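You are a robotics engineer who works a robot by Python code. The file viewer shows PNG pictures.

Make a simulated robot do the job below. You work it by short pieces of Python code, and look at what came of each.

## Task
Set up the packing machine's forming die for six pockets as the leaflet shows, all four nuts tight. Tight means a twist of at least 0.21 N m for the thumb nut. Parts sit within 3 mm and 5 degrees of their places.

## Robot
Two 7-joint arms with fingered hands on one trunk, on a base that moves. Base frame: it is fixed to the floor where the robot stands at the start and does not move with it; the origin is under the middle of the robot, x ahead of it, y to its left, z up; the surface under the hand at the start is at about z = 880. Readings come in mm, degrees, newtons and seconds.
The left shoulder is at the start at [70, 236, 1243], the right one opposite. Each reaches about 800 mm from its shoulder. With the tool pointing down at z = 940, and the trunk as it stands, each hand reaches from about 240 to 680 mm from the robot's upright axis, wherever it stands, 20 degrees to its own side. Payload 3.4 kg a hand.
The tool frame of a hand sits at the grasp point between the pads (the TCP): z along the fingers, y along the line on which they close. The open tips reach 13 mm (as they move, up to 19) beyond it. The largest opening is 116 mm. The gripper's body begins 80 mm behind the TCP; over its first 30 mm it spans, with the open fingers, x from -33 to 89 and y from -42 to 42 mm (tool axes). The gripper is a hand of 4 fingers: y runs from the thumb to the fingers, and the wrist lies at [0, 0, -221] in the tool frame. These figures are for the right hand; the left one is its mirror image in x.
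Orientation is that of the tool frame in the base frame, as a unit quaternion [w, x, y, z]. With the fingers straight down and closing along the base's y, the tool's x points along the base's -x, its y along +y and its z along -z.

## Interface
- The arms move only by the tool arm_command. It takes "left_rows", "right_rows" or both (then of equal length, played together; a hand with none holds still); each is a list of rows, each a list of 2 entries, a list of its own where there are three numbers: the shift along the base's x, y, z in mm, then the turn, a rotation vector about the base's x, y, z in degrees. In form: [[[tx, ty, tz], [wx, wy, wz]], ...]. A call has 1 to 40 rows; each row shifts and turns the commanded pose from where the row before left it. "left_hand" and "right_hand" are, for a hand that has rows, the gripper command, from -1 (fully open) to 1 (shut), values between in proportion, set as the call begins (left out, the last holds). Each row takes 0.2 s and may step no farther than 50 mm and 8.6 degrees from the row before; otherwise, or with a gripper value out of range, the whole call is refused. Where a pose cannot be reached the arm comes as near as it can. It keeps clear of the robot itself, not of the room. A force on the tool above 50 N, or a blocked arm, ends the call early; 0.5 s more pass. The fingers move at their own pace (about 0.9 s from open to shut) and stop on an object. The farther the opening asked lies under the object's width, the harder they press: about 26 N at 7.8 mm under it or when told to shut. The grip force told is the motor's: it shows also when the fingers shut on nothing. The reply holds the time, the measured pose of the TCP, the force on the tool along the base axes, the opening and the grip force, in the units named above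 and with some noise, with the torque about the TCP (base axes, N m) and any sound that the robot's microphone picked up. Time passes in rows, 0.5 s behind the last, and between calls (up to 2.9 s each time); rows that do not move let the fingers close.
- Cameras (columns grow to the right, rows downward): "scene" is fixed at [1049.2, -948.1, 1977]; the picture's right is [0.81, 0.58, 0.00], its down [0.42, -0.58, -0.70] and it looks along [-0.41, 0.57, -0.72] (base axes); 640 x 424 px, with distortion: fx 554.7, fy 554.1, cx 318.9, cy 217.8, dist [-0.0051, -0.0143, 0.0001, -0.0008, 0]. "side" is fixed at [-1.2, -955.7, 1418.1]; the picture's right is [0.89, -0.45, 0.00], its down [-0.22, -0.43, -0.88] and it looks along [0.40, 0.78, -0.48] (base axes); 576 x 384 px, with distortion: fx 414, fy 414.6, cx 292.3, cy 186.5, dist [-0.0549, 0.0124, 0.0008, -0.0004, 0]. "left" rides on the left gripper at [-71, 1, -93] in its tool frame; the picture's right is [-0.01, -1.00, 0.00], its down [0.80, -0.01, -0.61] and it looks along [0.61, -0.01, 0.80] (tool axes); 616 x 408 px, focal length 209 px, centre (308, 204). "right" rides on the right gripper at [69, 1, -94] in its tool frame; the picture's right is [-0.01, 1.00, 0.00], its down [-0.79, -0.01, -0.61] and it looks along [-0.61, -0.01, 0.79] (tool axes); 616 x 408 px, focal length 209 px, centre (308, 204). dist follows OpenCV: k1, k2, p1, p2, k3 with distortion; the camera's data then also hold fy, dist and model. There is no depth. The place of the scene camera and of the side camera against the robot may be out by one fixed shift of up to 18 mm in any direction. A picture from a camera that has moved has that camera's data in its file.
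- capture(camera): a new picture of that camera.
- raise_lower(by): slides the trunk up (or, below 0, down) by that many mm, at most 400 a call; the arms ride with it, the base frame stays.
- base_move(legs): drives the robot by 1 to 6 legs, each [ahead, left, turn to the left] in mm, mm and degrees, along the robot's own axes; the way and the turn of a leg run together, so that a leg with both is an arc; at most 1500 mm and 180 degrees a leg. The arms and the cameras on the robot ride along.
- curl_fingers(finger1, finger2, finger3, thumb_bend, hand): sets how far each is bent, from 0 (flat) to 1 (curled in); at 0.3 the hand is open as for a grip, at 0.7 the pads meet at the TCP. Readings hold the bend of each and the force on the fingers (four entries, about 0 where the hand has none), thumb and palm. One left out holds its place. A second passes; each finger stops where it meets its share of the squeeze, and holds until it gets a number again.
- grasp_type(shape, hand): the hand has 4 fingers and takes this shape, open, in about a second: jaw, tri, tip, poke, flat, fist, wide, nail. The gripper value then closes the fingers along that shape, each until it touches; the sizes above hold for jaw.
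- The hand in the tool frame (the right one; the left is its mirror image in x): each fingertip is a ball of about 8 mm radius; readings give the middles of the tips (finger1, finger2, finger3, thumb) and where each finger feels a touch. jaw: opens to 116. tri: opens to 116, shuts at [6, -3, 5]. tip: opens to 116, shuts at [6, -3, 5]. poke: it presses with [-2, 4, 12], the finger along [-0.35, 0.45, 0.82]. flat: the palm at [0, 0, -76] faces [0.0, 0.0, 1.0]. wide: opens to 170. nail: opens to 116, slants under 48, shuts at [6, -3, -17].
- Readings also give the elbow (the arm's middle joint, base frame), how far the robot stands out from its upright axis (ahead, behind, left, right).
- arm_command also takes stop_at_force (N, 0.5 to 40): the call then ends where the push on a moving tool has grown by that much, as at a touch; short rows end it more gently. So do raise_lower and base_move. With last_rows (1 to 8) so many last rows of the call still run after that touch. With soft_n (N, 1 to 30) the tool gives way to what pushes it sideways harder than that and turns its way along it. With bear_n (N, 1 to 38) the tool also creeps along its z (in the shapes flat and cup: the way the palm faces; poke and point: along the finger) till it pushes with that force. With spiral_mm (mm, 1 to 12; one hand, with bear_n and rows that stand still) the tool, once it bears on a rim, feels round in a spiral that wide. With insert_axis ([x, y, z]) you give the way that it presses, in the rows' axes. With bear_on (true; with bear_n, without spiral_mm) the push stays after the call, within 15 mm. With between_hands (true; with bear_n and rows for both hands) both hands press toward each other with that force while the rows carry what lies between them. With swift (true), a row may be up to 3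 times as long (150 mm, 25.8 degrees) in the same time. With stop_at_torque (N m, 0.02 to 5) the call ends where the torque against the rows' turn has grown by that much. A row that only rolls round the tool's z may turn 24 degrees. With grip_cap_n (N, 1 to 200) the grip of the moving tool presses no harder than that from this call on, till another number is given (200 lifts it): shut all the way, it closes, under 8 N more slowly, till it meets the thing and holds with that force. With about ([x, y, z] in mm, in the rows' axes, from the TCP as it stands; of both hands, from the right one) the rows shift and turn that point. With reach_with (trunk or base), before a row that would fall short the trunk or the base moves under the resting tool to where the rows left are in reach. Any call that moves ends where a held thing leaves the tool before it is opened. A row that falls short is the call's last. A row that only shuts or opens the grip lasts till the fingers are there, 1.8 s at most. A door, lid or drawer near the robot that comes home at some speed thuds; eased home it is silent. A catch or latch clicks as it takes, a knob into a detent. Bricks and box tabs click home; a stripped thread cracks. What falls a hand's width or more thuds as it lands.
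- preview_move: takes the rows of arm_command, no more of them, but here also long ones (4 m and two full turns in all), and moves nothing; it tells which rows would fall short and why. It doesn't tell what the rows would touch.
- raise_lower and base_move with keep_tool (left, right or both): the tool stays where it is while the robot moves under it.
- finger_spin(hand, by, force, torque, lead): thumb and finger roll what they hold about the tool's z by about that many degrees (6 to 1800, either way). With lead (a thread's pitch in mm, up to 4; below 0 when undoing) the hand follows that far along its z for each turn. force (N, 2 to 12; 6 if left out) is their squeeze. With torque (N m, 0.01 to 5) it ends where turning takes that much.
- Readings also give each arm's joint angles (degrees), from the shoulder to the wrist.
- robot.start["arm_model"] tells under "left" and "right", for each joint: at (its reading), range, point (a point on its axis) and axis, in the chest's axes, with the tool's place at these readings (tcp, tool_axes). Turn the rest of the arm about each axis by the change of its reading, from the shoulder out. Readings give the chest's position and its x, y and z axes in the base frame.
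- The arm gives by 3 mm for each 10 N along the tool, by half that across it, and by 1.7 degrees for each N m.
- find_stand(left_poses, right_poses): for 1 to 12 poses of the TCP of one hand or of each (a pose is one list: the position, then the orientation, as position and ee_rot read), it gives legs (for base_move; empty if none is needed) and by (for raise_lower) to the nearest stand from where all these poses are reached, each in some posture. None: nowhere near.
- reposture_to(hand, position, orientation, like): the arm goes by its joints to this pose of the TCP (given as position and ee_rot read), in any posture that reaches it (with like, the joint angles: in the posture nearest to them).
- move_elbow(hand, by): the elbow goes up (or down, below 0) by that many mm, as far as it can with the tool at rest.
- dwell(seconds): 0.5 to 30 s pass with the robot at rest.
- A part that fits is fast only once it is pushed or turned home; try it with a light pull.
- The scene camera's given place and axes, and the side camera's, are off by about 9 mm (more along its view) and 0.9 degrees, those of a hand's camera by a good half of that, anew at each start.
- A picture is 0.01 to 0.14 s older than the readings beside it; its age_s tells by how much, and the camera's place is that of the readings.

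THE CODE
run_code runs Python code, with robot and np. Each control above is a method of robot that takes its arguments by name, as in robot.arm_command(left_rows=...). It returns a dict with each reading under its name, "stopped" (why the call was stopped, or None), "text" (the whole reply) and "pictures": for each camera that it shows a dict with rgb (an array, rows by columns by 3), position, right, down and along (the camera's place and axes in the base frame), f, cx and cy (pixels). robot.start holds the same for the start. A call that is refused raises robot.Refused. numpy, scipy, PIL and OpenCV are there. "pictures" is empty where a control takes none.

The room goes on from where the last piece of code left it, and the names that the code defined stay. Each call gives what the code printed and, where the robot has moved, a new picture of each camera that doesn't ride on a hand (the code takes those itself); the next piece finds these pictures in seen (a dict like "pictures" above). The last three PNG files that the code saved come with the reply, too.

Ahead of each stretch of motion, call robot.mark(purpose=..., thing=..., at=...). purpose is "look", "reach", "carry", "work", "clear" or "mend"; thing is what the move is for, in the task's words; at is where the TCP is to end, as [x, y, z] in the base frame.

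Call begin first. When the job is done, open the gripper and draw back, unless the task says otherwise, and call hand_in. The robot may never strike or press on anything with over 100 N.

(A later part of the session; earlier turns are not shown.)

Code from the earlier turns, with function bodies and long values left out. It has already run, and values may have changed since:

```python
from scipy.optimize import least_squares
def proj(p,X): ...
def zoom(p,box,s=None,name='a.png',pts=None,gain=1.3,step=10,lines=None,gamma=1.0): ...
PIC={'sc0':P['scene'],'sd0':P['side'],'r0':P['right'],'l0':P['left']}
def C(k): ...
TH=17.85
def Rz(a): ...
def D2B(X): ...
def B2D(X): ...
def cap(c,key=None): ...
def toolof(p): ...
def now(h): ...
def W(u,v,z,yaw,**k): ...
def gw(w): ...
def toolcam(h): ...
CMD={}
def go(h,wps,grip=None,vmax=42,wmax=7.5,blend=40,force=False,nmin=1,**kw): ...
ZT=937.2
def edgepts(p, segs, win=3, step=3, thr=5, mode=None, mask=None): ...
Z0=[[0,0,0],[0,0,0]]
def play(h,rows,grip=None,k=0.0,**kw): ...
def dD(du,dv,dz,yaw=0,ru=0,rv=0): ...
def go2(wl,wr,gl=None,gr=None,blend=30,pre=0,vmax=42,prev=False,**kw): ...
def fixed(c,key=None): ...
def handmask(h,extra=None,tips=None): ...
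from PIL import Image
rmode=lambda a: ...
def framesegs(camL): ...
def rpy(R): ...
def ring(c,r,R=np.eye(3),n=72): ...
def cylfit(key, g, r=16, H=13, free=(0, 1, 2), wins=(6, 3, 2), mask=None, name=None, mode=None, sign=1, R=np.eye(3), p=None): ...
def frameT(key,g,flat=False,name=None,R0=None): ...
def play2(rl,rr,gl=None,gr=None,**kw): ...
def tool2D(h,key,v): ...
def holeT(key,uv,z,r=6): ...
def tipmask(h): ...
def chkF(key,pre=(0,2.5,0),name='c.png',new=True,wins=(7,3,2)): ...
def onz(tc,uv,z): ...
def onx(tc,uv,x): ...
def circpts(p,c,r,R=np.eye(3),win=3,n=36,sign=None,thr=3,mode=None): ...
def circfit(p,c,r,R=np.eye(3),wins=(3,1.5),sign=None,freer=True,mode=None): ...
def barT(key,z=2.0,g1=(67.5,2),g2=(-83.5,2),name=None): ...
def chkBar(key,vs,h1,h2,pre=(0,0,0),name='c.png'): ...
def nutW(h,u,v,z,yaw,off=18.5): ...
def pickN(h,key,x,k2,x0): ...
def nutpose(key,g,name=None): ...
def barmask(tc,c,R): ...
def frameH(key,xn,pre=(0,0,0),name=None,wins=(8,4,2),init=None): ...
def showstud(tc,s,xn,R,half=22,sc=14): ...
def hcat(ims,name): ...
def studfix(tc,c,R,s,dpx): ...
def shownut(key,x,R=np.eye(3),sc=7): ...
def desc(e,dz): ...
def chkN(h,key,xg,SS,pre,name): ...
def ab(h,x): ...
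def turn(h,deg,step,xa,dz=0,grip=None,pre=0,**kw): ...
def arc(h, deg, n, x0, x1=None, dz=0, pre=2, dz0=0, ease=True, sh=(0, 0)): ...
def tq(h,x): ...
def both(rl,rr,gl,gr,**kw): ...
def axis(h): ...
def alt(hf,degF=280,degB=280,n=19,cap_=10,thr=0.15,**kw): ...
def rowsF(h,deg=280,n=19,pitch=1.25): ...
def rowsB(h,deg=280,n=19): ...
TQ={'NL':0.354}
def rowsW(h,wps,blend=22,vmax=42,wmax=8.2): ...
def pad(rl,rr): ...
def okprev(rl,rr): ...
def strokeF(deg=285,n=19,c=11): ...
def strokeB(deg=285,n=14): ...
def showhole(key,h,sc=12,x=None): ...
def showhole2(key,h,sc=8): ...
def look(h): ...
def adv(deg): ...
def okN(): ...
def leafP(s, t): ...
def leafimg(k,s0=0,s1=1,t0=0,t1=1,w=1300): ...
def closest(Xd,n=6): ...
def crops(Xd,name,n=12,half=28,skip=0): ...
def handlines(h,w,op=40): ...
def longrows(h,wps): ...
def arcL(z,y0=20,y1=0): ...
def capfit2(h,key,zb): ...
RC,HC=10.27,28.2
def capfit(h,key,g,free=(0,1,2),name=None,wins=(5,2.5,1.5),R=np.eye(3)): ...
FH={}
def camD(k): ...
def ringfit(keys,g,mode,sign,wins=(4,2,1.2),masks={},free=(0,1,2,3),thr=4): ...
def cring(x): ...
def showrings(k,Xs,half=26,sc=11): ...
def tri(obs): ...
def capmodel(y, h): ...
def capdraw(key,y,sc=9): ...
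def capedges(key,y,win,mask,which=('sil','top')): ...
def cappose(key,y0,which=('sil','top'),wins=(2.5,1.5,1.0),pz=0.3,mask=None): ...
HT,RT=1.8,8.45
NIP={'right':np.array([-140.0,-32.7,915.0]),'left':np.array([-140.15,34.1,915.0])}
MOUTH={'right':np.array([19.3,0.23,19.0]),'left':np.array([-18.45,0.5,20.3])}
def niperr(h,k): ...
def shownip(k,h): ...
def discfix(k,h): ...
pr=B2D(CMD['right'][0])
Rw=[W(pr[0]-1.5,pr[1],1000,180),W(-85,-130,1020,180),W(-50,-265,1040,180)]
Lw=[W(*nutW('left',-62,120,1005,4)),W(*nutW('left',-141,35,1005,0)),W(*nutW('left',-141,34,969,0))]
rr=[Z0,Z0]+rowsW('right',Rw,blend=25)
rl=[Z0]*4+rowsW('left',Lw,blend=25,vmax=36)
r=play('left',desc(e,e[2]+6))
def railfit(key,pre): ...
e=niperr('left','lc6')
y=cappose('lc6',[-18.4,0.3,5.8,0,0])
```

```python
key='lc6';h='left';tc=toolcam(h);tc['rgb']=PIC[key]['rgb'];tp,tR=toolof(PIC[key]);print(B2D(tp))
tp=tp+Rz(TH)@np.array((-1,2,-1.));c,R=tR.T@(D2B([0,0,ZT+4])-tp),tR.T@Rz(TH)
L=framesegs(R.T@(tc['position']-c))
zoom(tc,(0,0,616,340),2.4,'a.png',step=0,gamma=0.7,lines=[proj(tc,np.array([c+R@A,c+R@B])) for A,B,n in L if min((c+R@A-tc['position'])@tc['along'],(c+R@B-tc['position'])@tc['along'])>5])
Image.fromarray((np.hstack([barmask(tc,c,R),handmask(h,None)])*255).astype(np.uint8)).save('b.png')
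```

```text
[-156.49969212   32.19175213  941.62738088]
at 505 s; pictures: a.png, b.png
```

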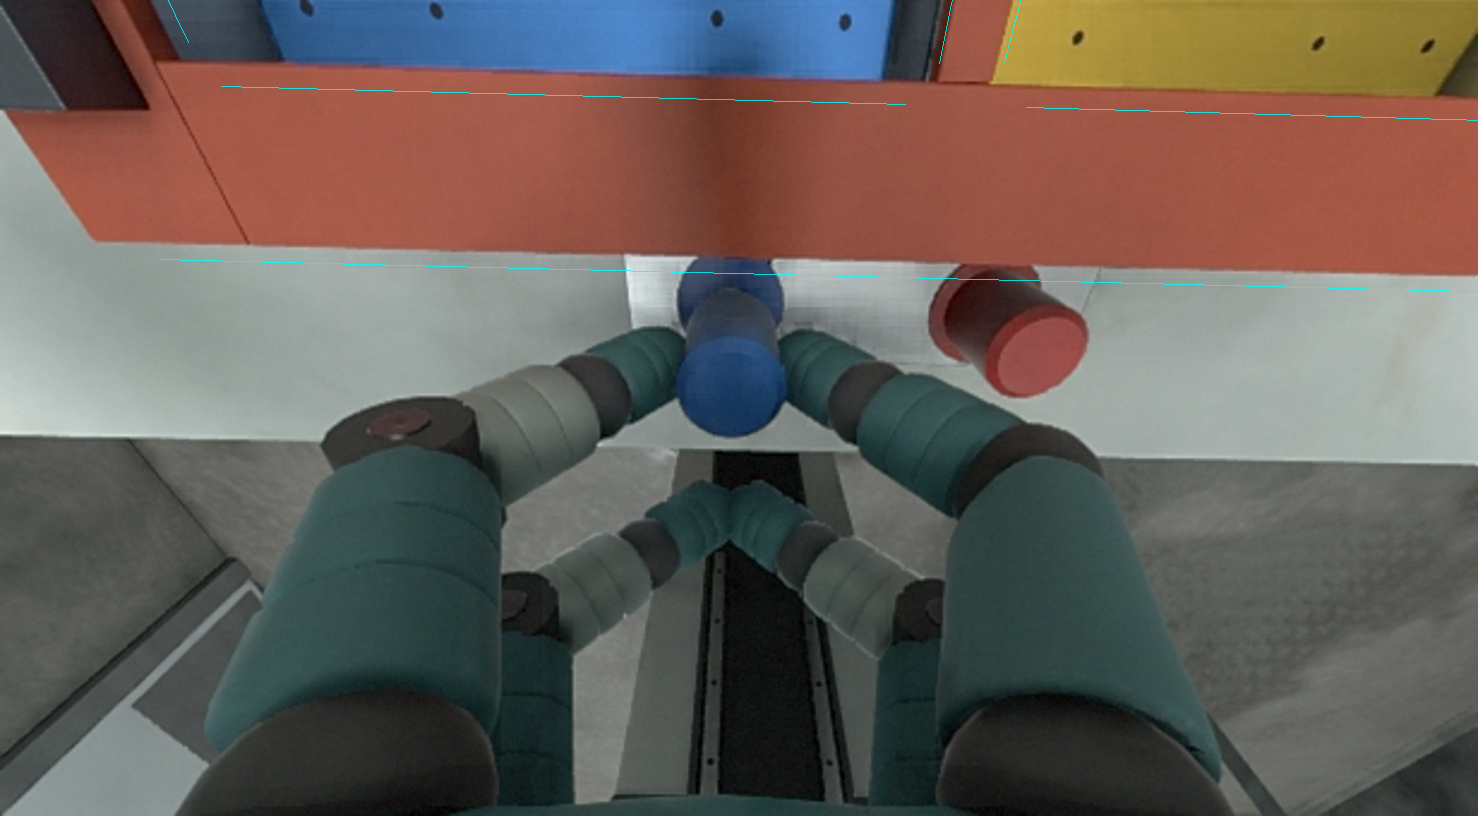

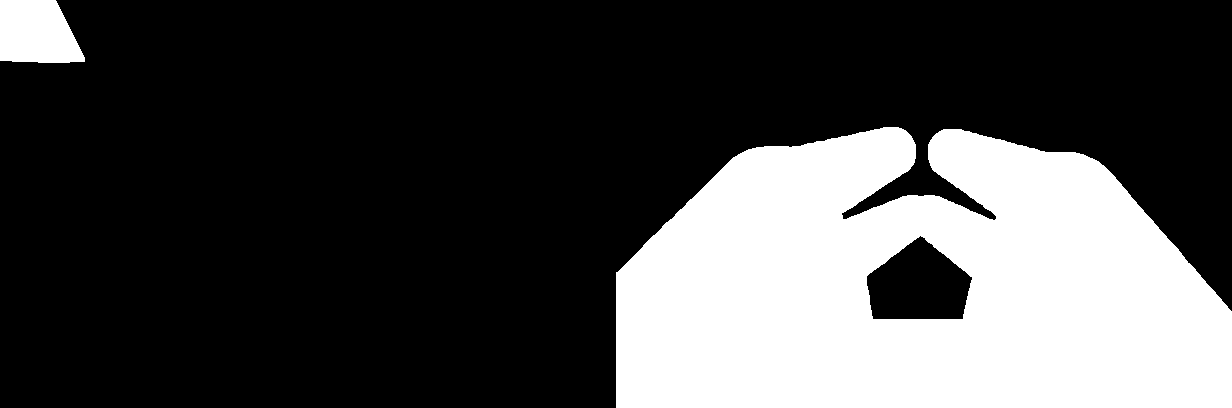

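```python
FH['lc6']=railfit('lc6',(-4,1.0,-0.5));o=discfix('lc6','left');e=niperr('left','lc6');shownip('lc6','left');y=cappose('lc6',[-18.4,0.3,5.8,0,0]);capdraw('lc6',y).save('a.png')
```

```text
tool by rail [-160.17   32.99  940.63] reading [-156.5   32.2  941.6] [-0.38  0.    0.5  -0.07]
ring [-139.97  -32.76  901.     13.97] med 0.14 [15]
ring [-140.59   34.16  901.     13.97] med 0.13 [9]
disc offsets [[ 0.03 -0.06]
 [-0.44  0.06]]
mouth in die frame [-141.47   33.41  920.19] to go [ 1.32  0.69 -5.19] tool axes tilt [-0.14  0.3 ]
lc6 cap [-19.33   0.07   4.48  -0.64  -1.52] mouth [-19.73   0.24  19.67] n 40 med 0.1
at 505 s; pictures: b.png, a.png
```

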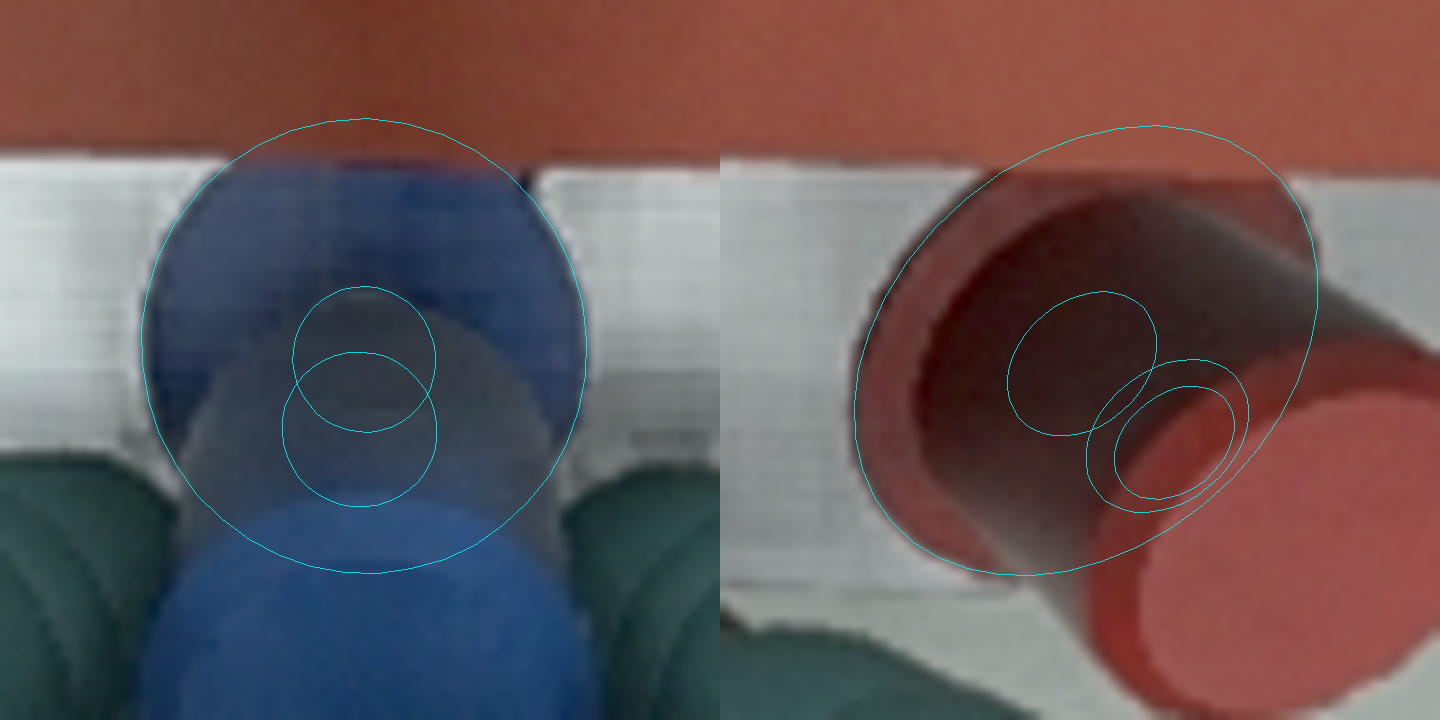

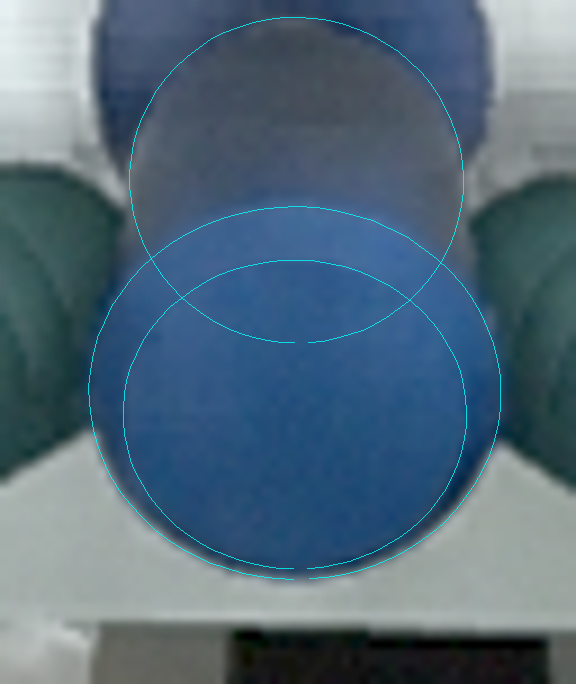

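```python
robot.mark(purpose="work",thing="blue cap onto the blue nipple",at=[float(x) for x in CMD['left'][0]+[0,0,-19]])
z0=now('left')[0][2]
r=play('left',[dD(1.1,0.7,-1.5)]+[dD(0,0,-2.5)]*9,stop_at_force=6,grip_cap_n=20)
print('went',round(z0-now('left')[0][2],1),r.get('heard'),r['left_finger forces'])
cap('left','lc7');y=cappose('lc7',[-18.6,0.2,5,0,0]);capdraw('lc7',y).save('a.png')
try:
    FH['lc7']=railfit('lc7',(-2.5,1.0,-0.5));o=discfix('lc7','left');e=niperr('left','lc7');shownip('lc7','left')
except Exception as ex: print(ex)
```

```text
left t 507.9 D [-156.    31.3  925.4] est [-155.1   31.7  924.4] yaw/tilt [0.05 0.   0.03] F [-0.1 -1.5  1. ] T [-0.06 -0.01  0.  ] w 14.9 g 20.1 q [71, 25, -97, 132, -114, 91, 17] stop stopped in row 10 (left hand): the force on the tool changed by as much as was asked; the commanded pose now lies on the row's line, as far along as the tool got
    heard snap
    stopped in row 10 (left hand) the force on the tool changed by as much as was asked; the commanded pose now lies on the row's line, as far along as the tool got
went 16.3 snap [19.9, 0.0, 0.1, 0.1, 21.2, 0.0]
lc7 cap [-18.67   0.08   4.94   0.26   0.07] mouth [-18.65   0.01  20.14] n 49 med 0.07
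tool by rail [-158.19   32.14  923.33] reading [-156.    31.3  925.4] [-0.33 -0.    1.53 -0.07]
ring [-140.12  -34.5   901.     13.97] med 0.23 [11]
ring [-110.53   49.97  901.     13.97] med 0.1 [1]
disc offsets [[-0.12 -1.8 ]
 [29.62 15.87]]
mouth in die frame [-139.44   32.47  902.93] to go [-0.71  1.63 12.07] tool axes tilt [0.   0.03]
at 508 s; pictures: scene, side, a.png, b.png
```

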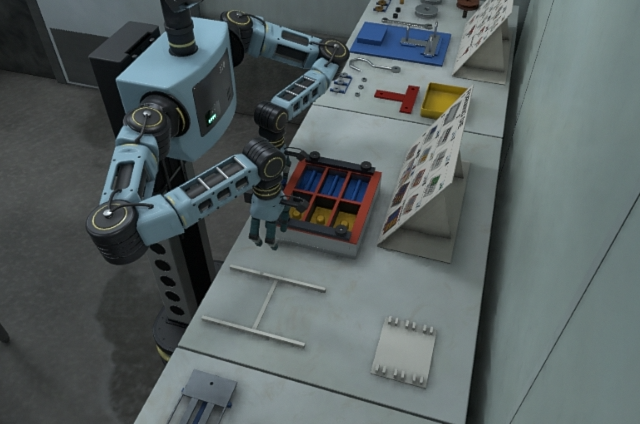

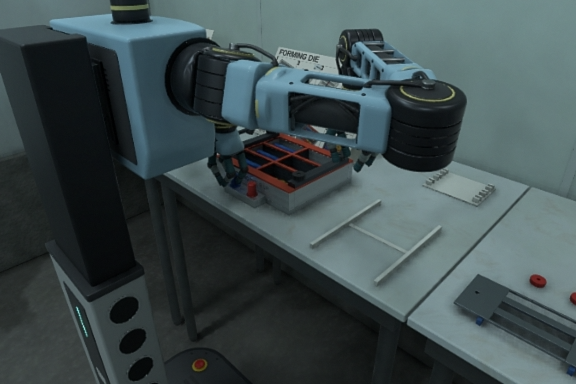

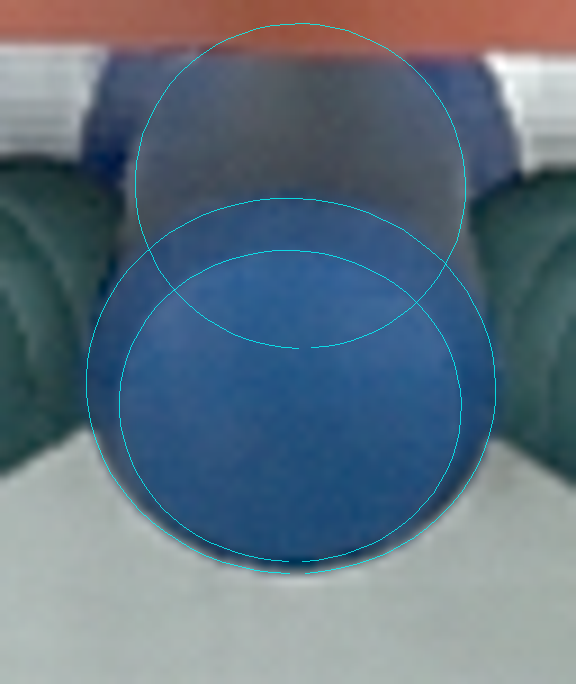

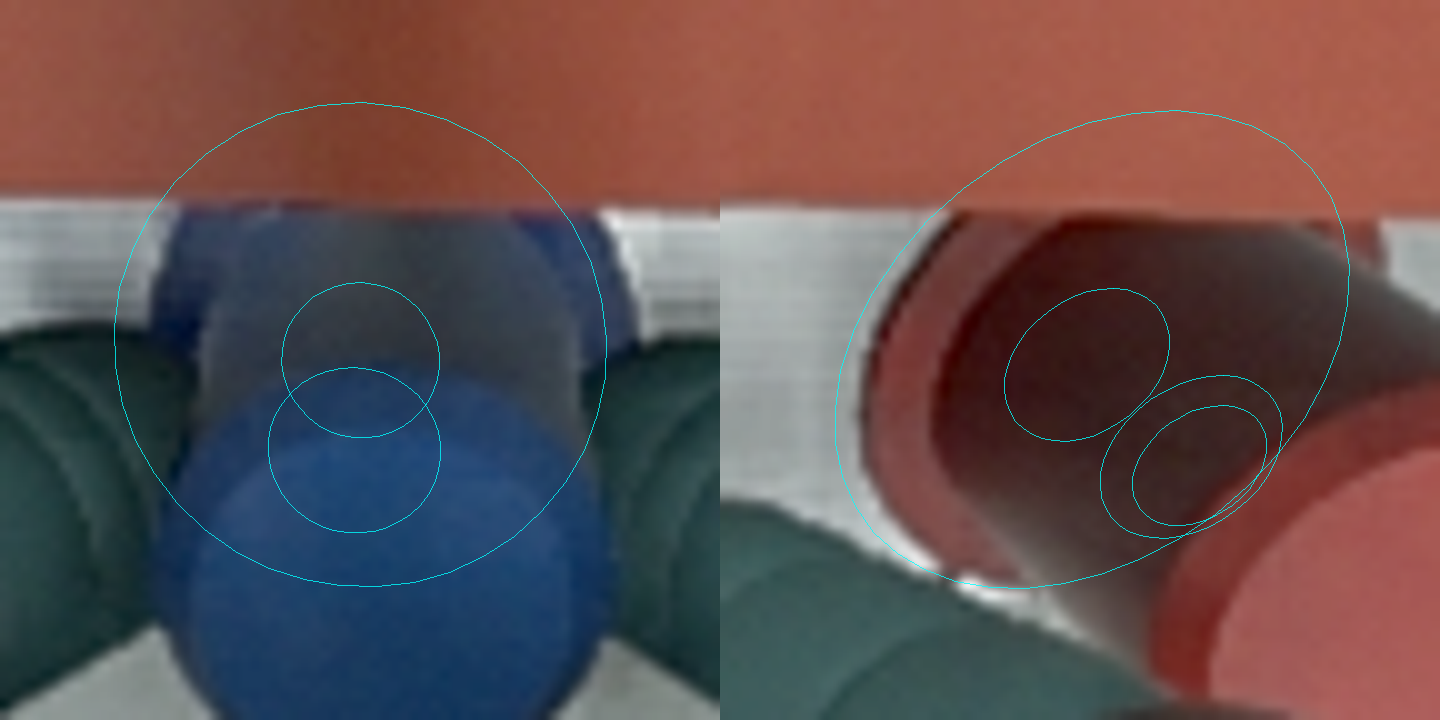

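```python
r=play('left',[dD(0,0,1.6),dD(0,0,1.6),Z0,Z0])
print(r.get('left_mean force'),r.get('heard'),r['left_finger forces'])
```

```text
left t 508.8 D [-155.9   31.9  926.3] est [-155.1   31.7  927.6] yaw/tilt [ 0.13 -0.3   0.24] F [ 0.7 -0.5 -6. ] T [-0.01  0.14 -0.05] w 14.8 g 20.3 q [71, 25, -97, 132, -113, 91, 17] stop None
[0.81, -0.26, -5.96] None [18.6, 0.0, 0.0, 0.0, 18.6, 0.0]
at 509 s; pictures: scene, side
```

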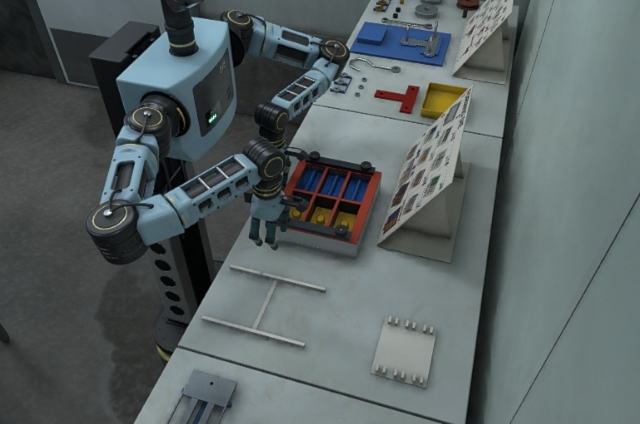

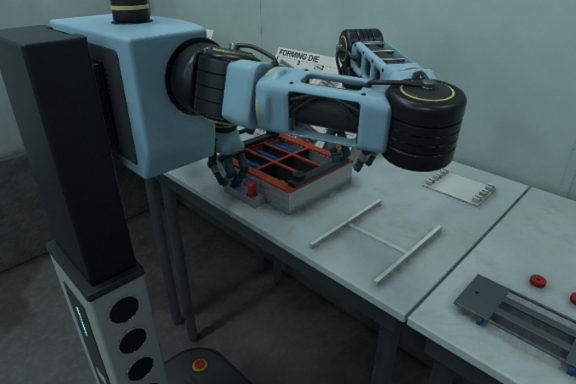

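```python
pl=B2D(CMD['left'][0])
robot.mark(purpose="clear",thing="blue cap",at=[float(x) for x in D2B([-50,265,1040])])
r=play('left',[Z0,Z0]+rowsW('left',[W(pl[0]-1,pl[1],990,0),W(-140,45,1015,0)],blend=20),grip=gw(40))
print(r.get('heard'))
cap('left','lc8');zoom(C('lc8'),(0,0,616,260),2.4,'a.png',step=0,gamma=0.7)
```

```text
left t 512.4 D [-141.4   46.8 1015.8] est [-140.   45. 1015.] yaw/tilt [-0.07 -0.15  0.18] F [-0.7  0.1 -0.7] T [-0.03 -0.01  0.02] w 40.5 g 0.0 q [78, 28, -83, 136, -96, 98, 16] stop None
None
at 512 s; pictures: scene, side, a.png
```

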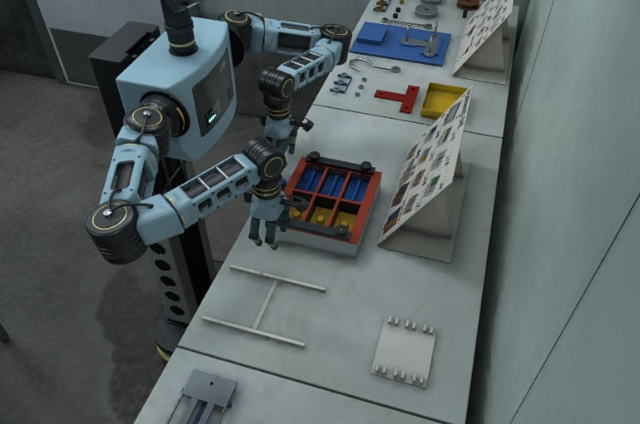

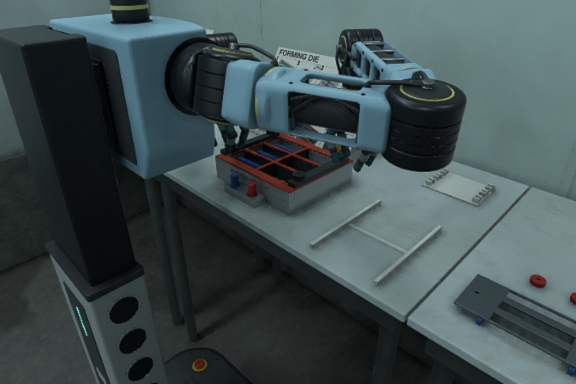

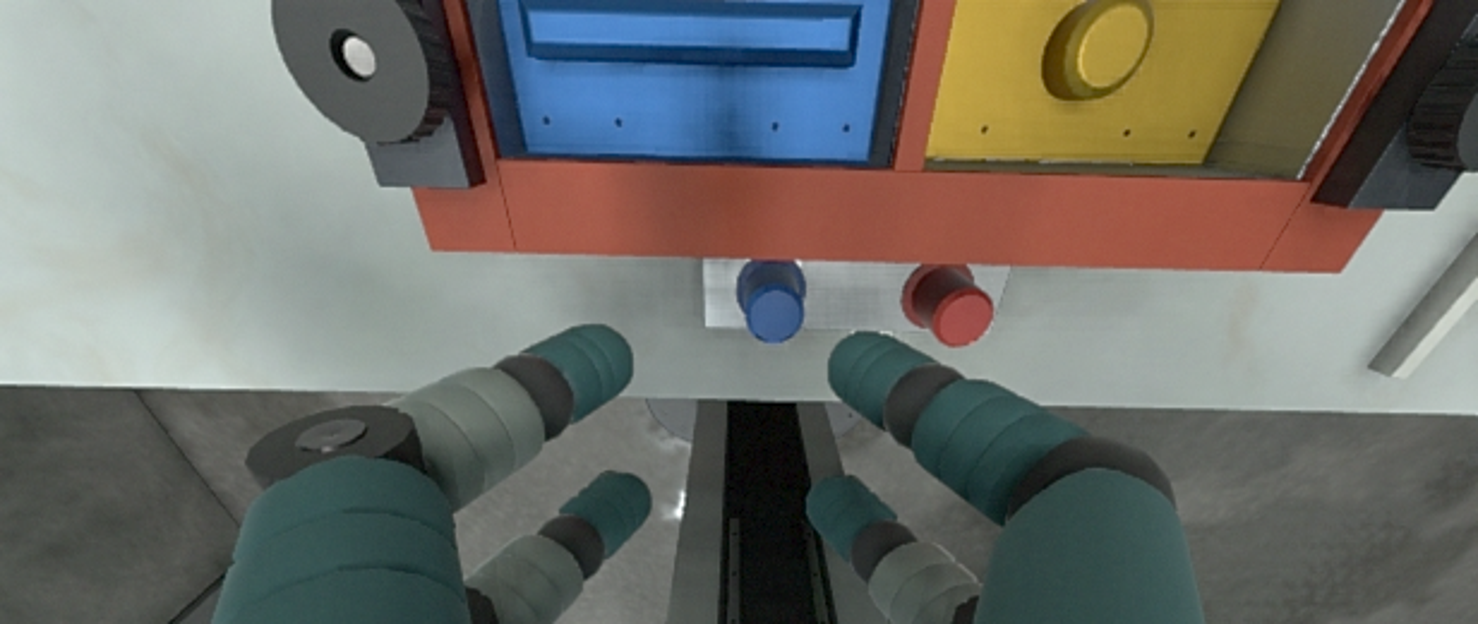

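```python
FH['lc8']=frameH('lc8',None)
tc,c,R=FH['lc8'];ims=[]
for hh in('left','right'):
    N=NIP[hh];ims.append(showrings('lc8',[[N[0],N[1],901,14],[N[0],N[1],901.5,RC],[N[0],N[1],901.5+HC,RC],[N[0],N[1],901.5+HC+HT,RT]],half=30,sc=12))
hcat(ims,'b.png')
r=go('left',[W(-78,135,1030,0),W(-50,265,1045,0)],blend=40)
print(r.get('heard'))
cap('left','lc9');cap('right','rc10');fixed('scene','s170');fixed('side','d170')
p=C('s170');uv=proj(p,D2B([0,0,930]));a=zoom(p,(int(uv[0])-85,int(uv[1])-70,int(uv[0])+75,int(uv[1])+65),5,None,step=0,gamma=0.8)
p=C('d170');uv=proj(p,D2B([-20,0,925]));b=zoom(p,(int(uv[0])-80,int(uv[1])-70,int(uv[0])+80,int(uv[1])+65),5,None,step=0,gamma=0.8)
hcat([a,b],'a.png')
Image.fromarray((255*(np.hstack([PIC['lc9']['rgb'],PIC['rc10']['rgb']])/255.)**0.7).astype(np.uint8)).save('c.png')
```

```text
n 223 rms 0.32
n 227 rms 0.32
tool by frame [-143.51   48.11 1012.46] reading [-141.4   46.8 1015.8]
left t 515.2 D [ -50.2  265.1 1046.4] est [ -50.1  265.  1045.4] yaw/tilt [0.05 0.03 0.14] F [ 0.4  0.6 -0.2] T [0.02 0.02 0.  ] w 40.5 g 0.0 q [77, 76, -72, 133, -88, 96, -34] stop None
None
at 515 s; pictures: scene, side, b.png, a.png, c.png
```

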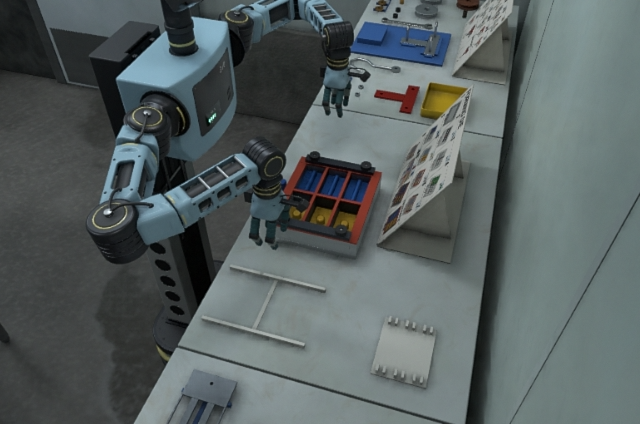

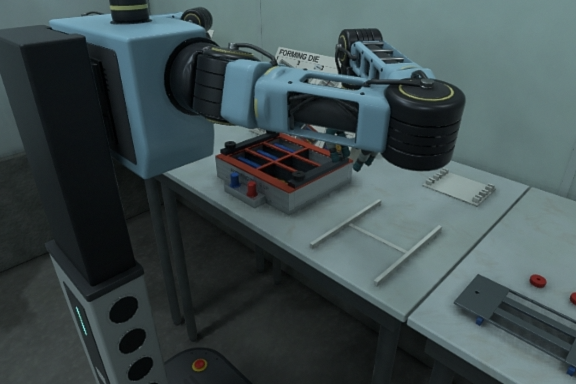

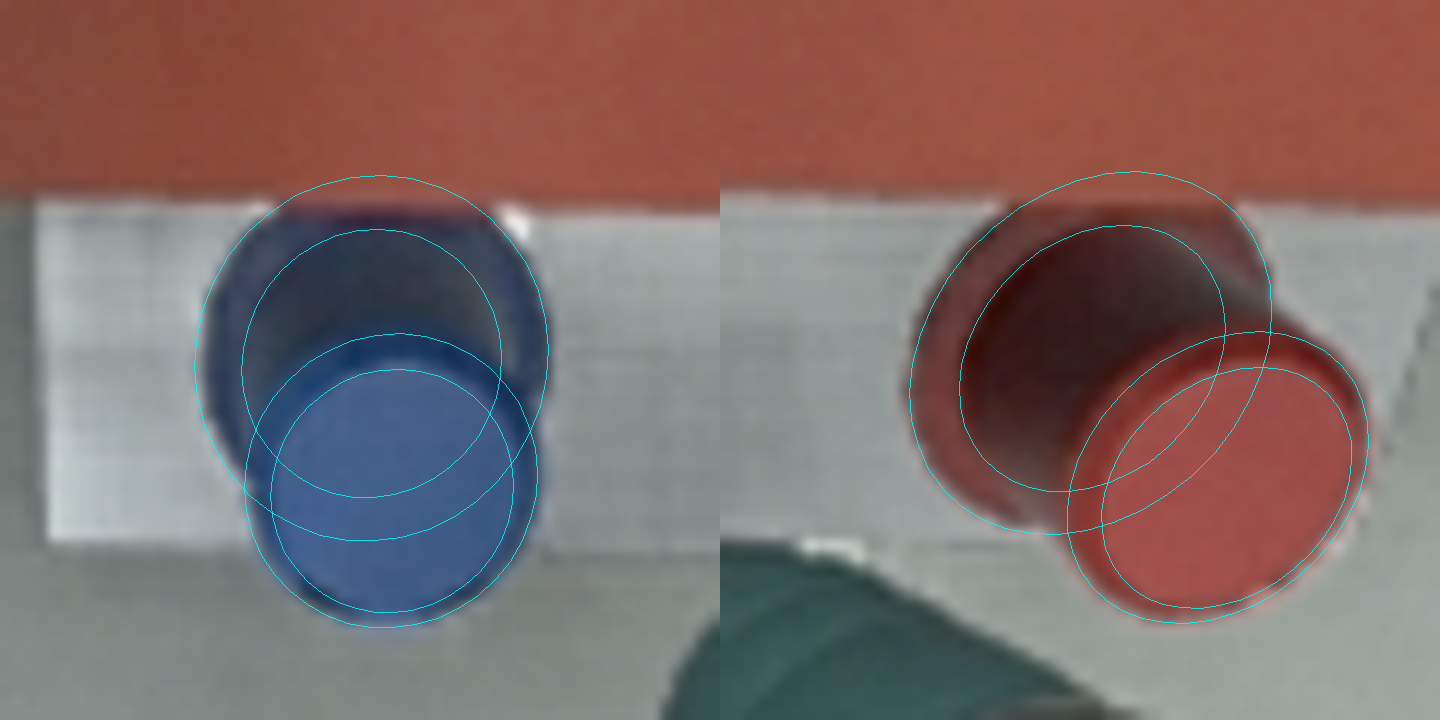

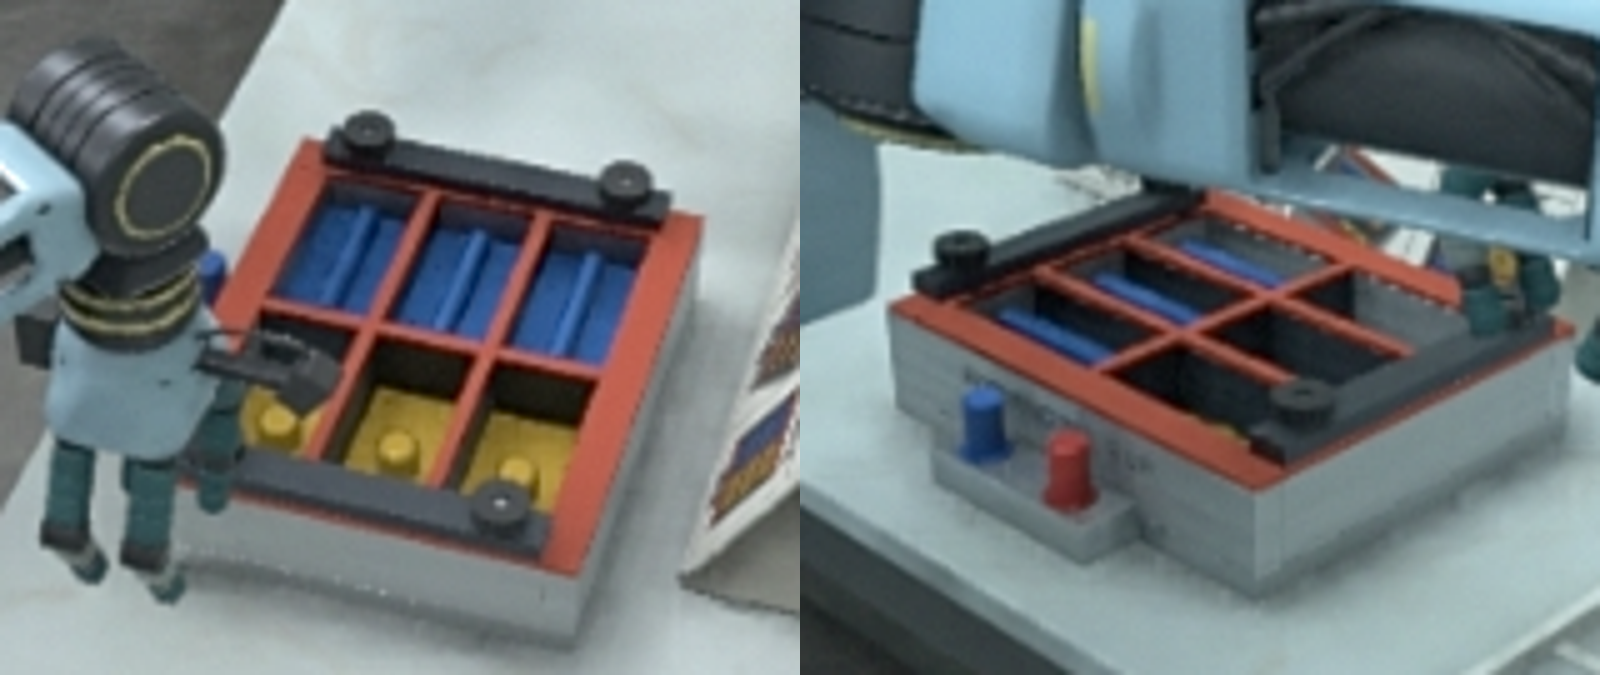

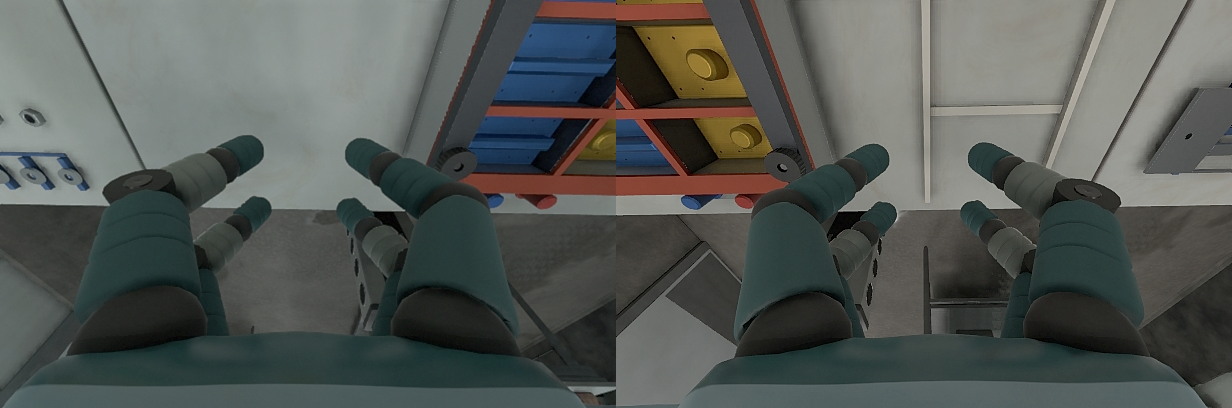

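```python
robot.mark(purpose="clear",thing="forming die",at=[float(x) for x in D2B([-50,300,1100])])
r=go2([W(-50,300,1100,0)],[W(-50,-300,1100,180)],gl=-1,gr=-1,vmax=22)
fixed('scene','s171');fixed('side','d171')
s0=robot.start['pictures']['scene']['rgb'];d0=robot.start['pictures']['side']['rgb']
Image.fromarray(np.hstack([s0,PIC['s171']['rgb']])).resize((1920,636),Image.BICUBIC).save('a.png')
Image.fromarray(np.hstack([d0,PIC['d171']['rgb']])).resize((1728,576),Image.BICUBIC).save('b.png')
print(TQ)
```

```text
left t 517.6 D [ -49.9  301.1 1101.1] est [ -50.   300.3 1100.3] yaw/tilt [-0.26 -0.06 -0.09] F [ 0.6 -0.4  0.2] T [0.04 0.04 0.04] w 115.8 g 0.1 q [82, 80, -66, 129, -80, 103, -41] stop None
right t 517.6 D [ -51.7 -298.1 1105.7] est [ -51.7 -298.1 1105.7] yaw/tilt [179.75   0.04  -0.04] F [-0.   0.3 -1.1] T [0.01 0.01 0.03] w 116.0 g 0.0 q [82, 82, -64, 130, -79, 104, -40] stop None
{'NL': 0.354, 'FR': 0.355, 'FL': 0.365, 'NR': 0.374}
at 518 s; pictures: scene, side, a.png, b.png
```

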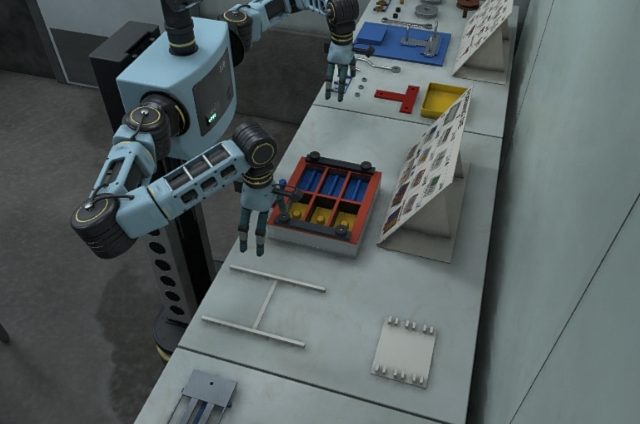

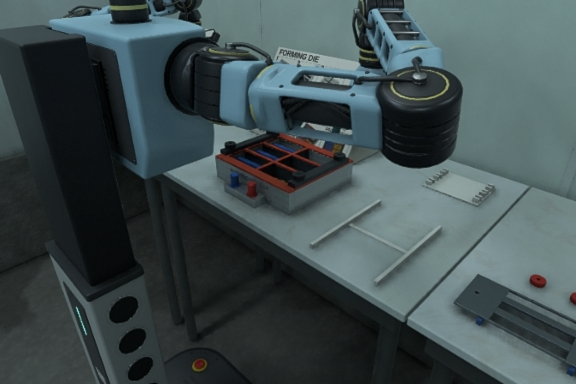

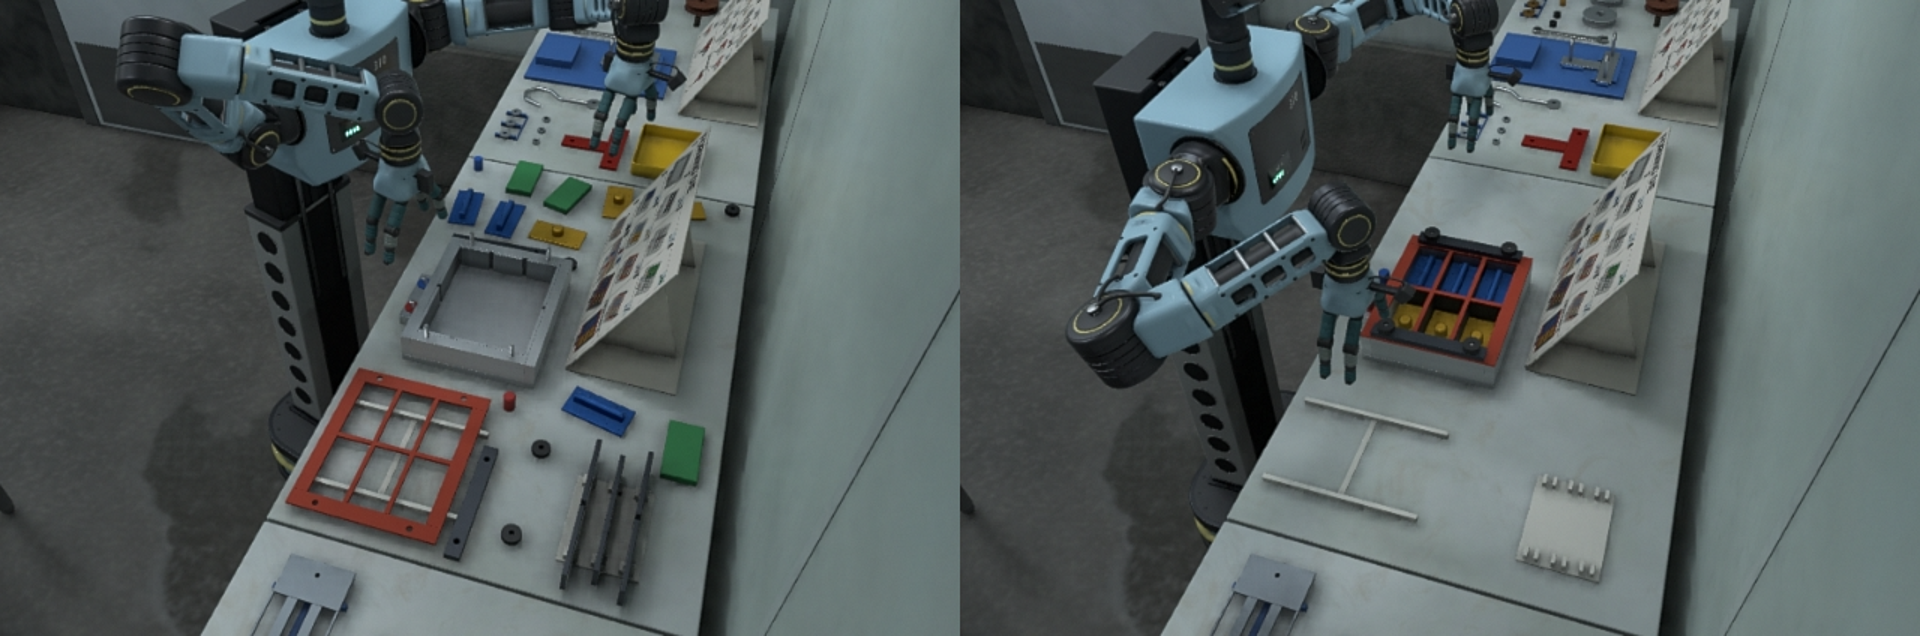

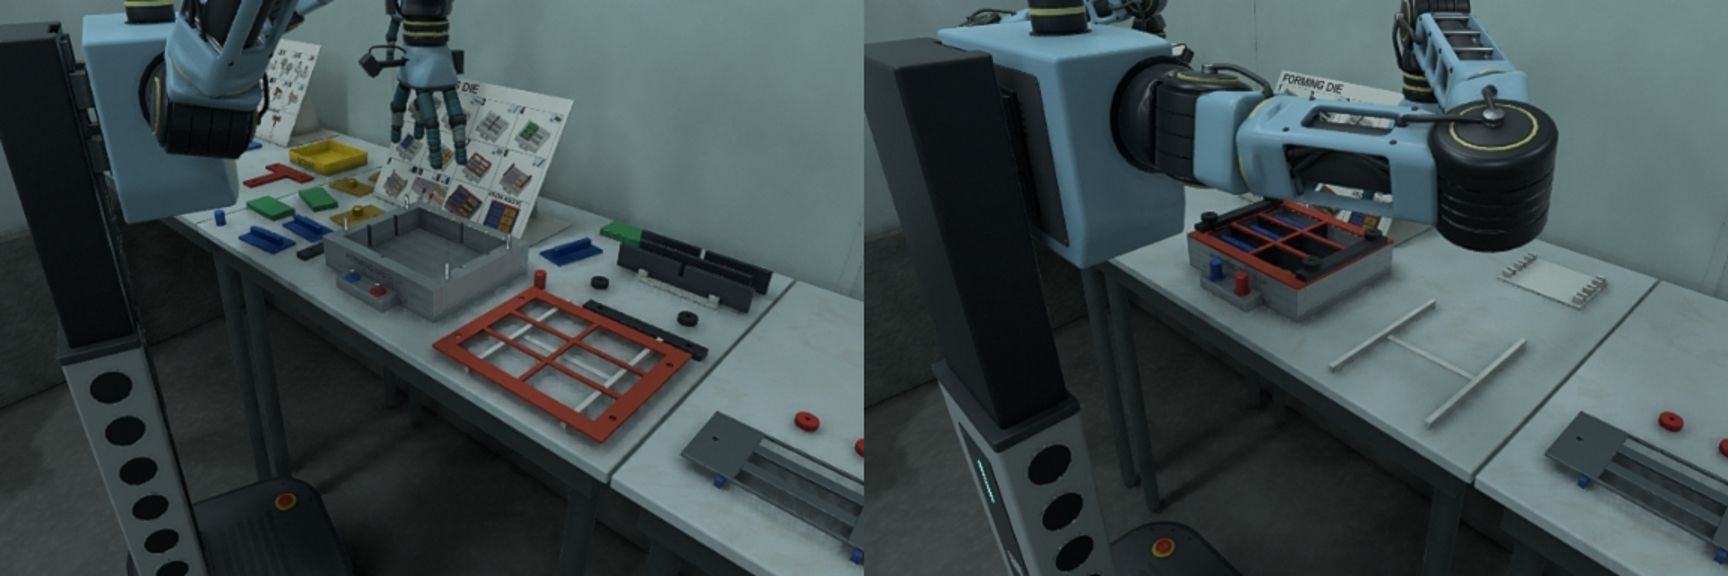

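Request:
hand_in()

```text
Handed in.
```

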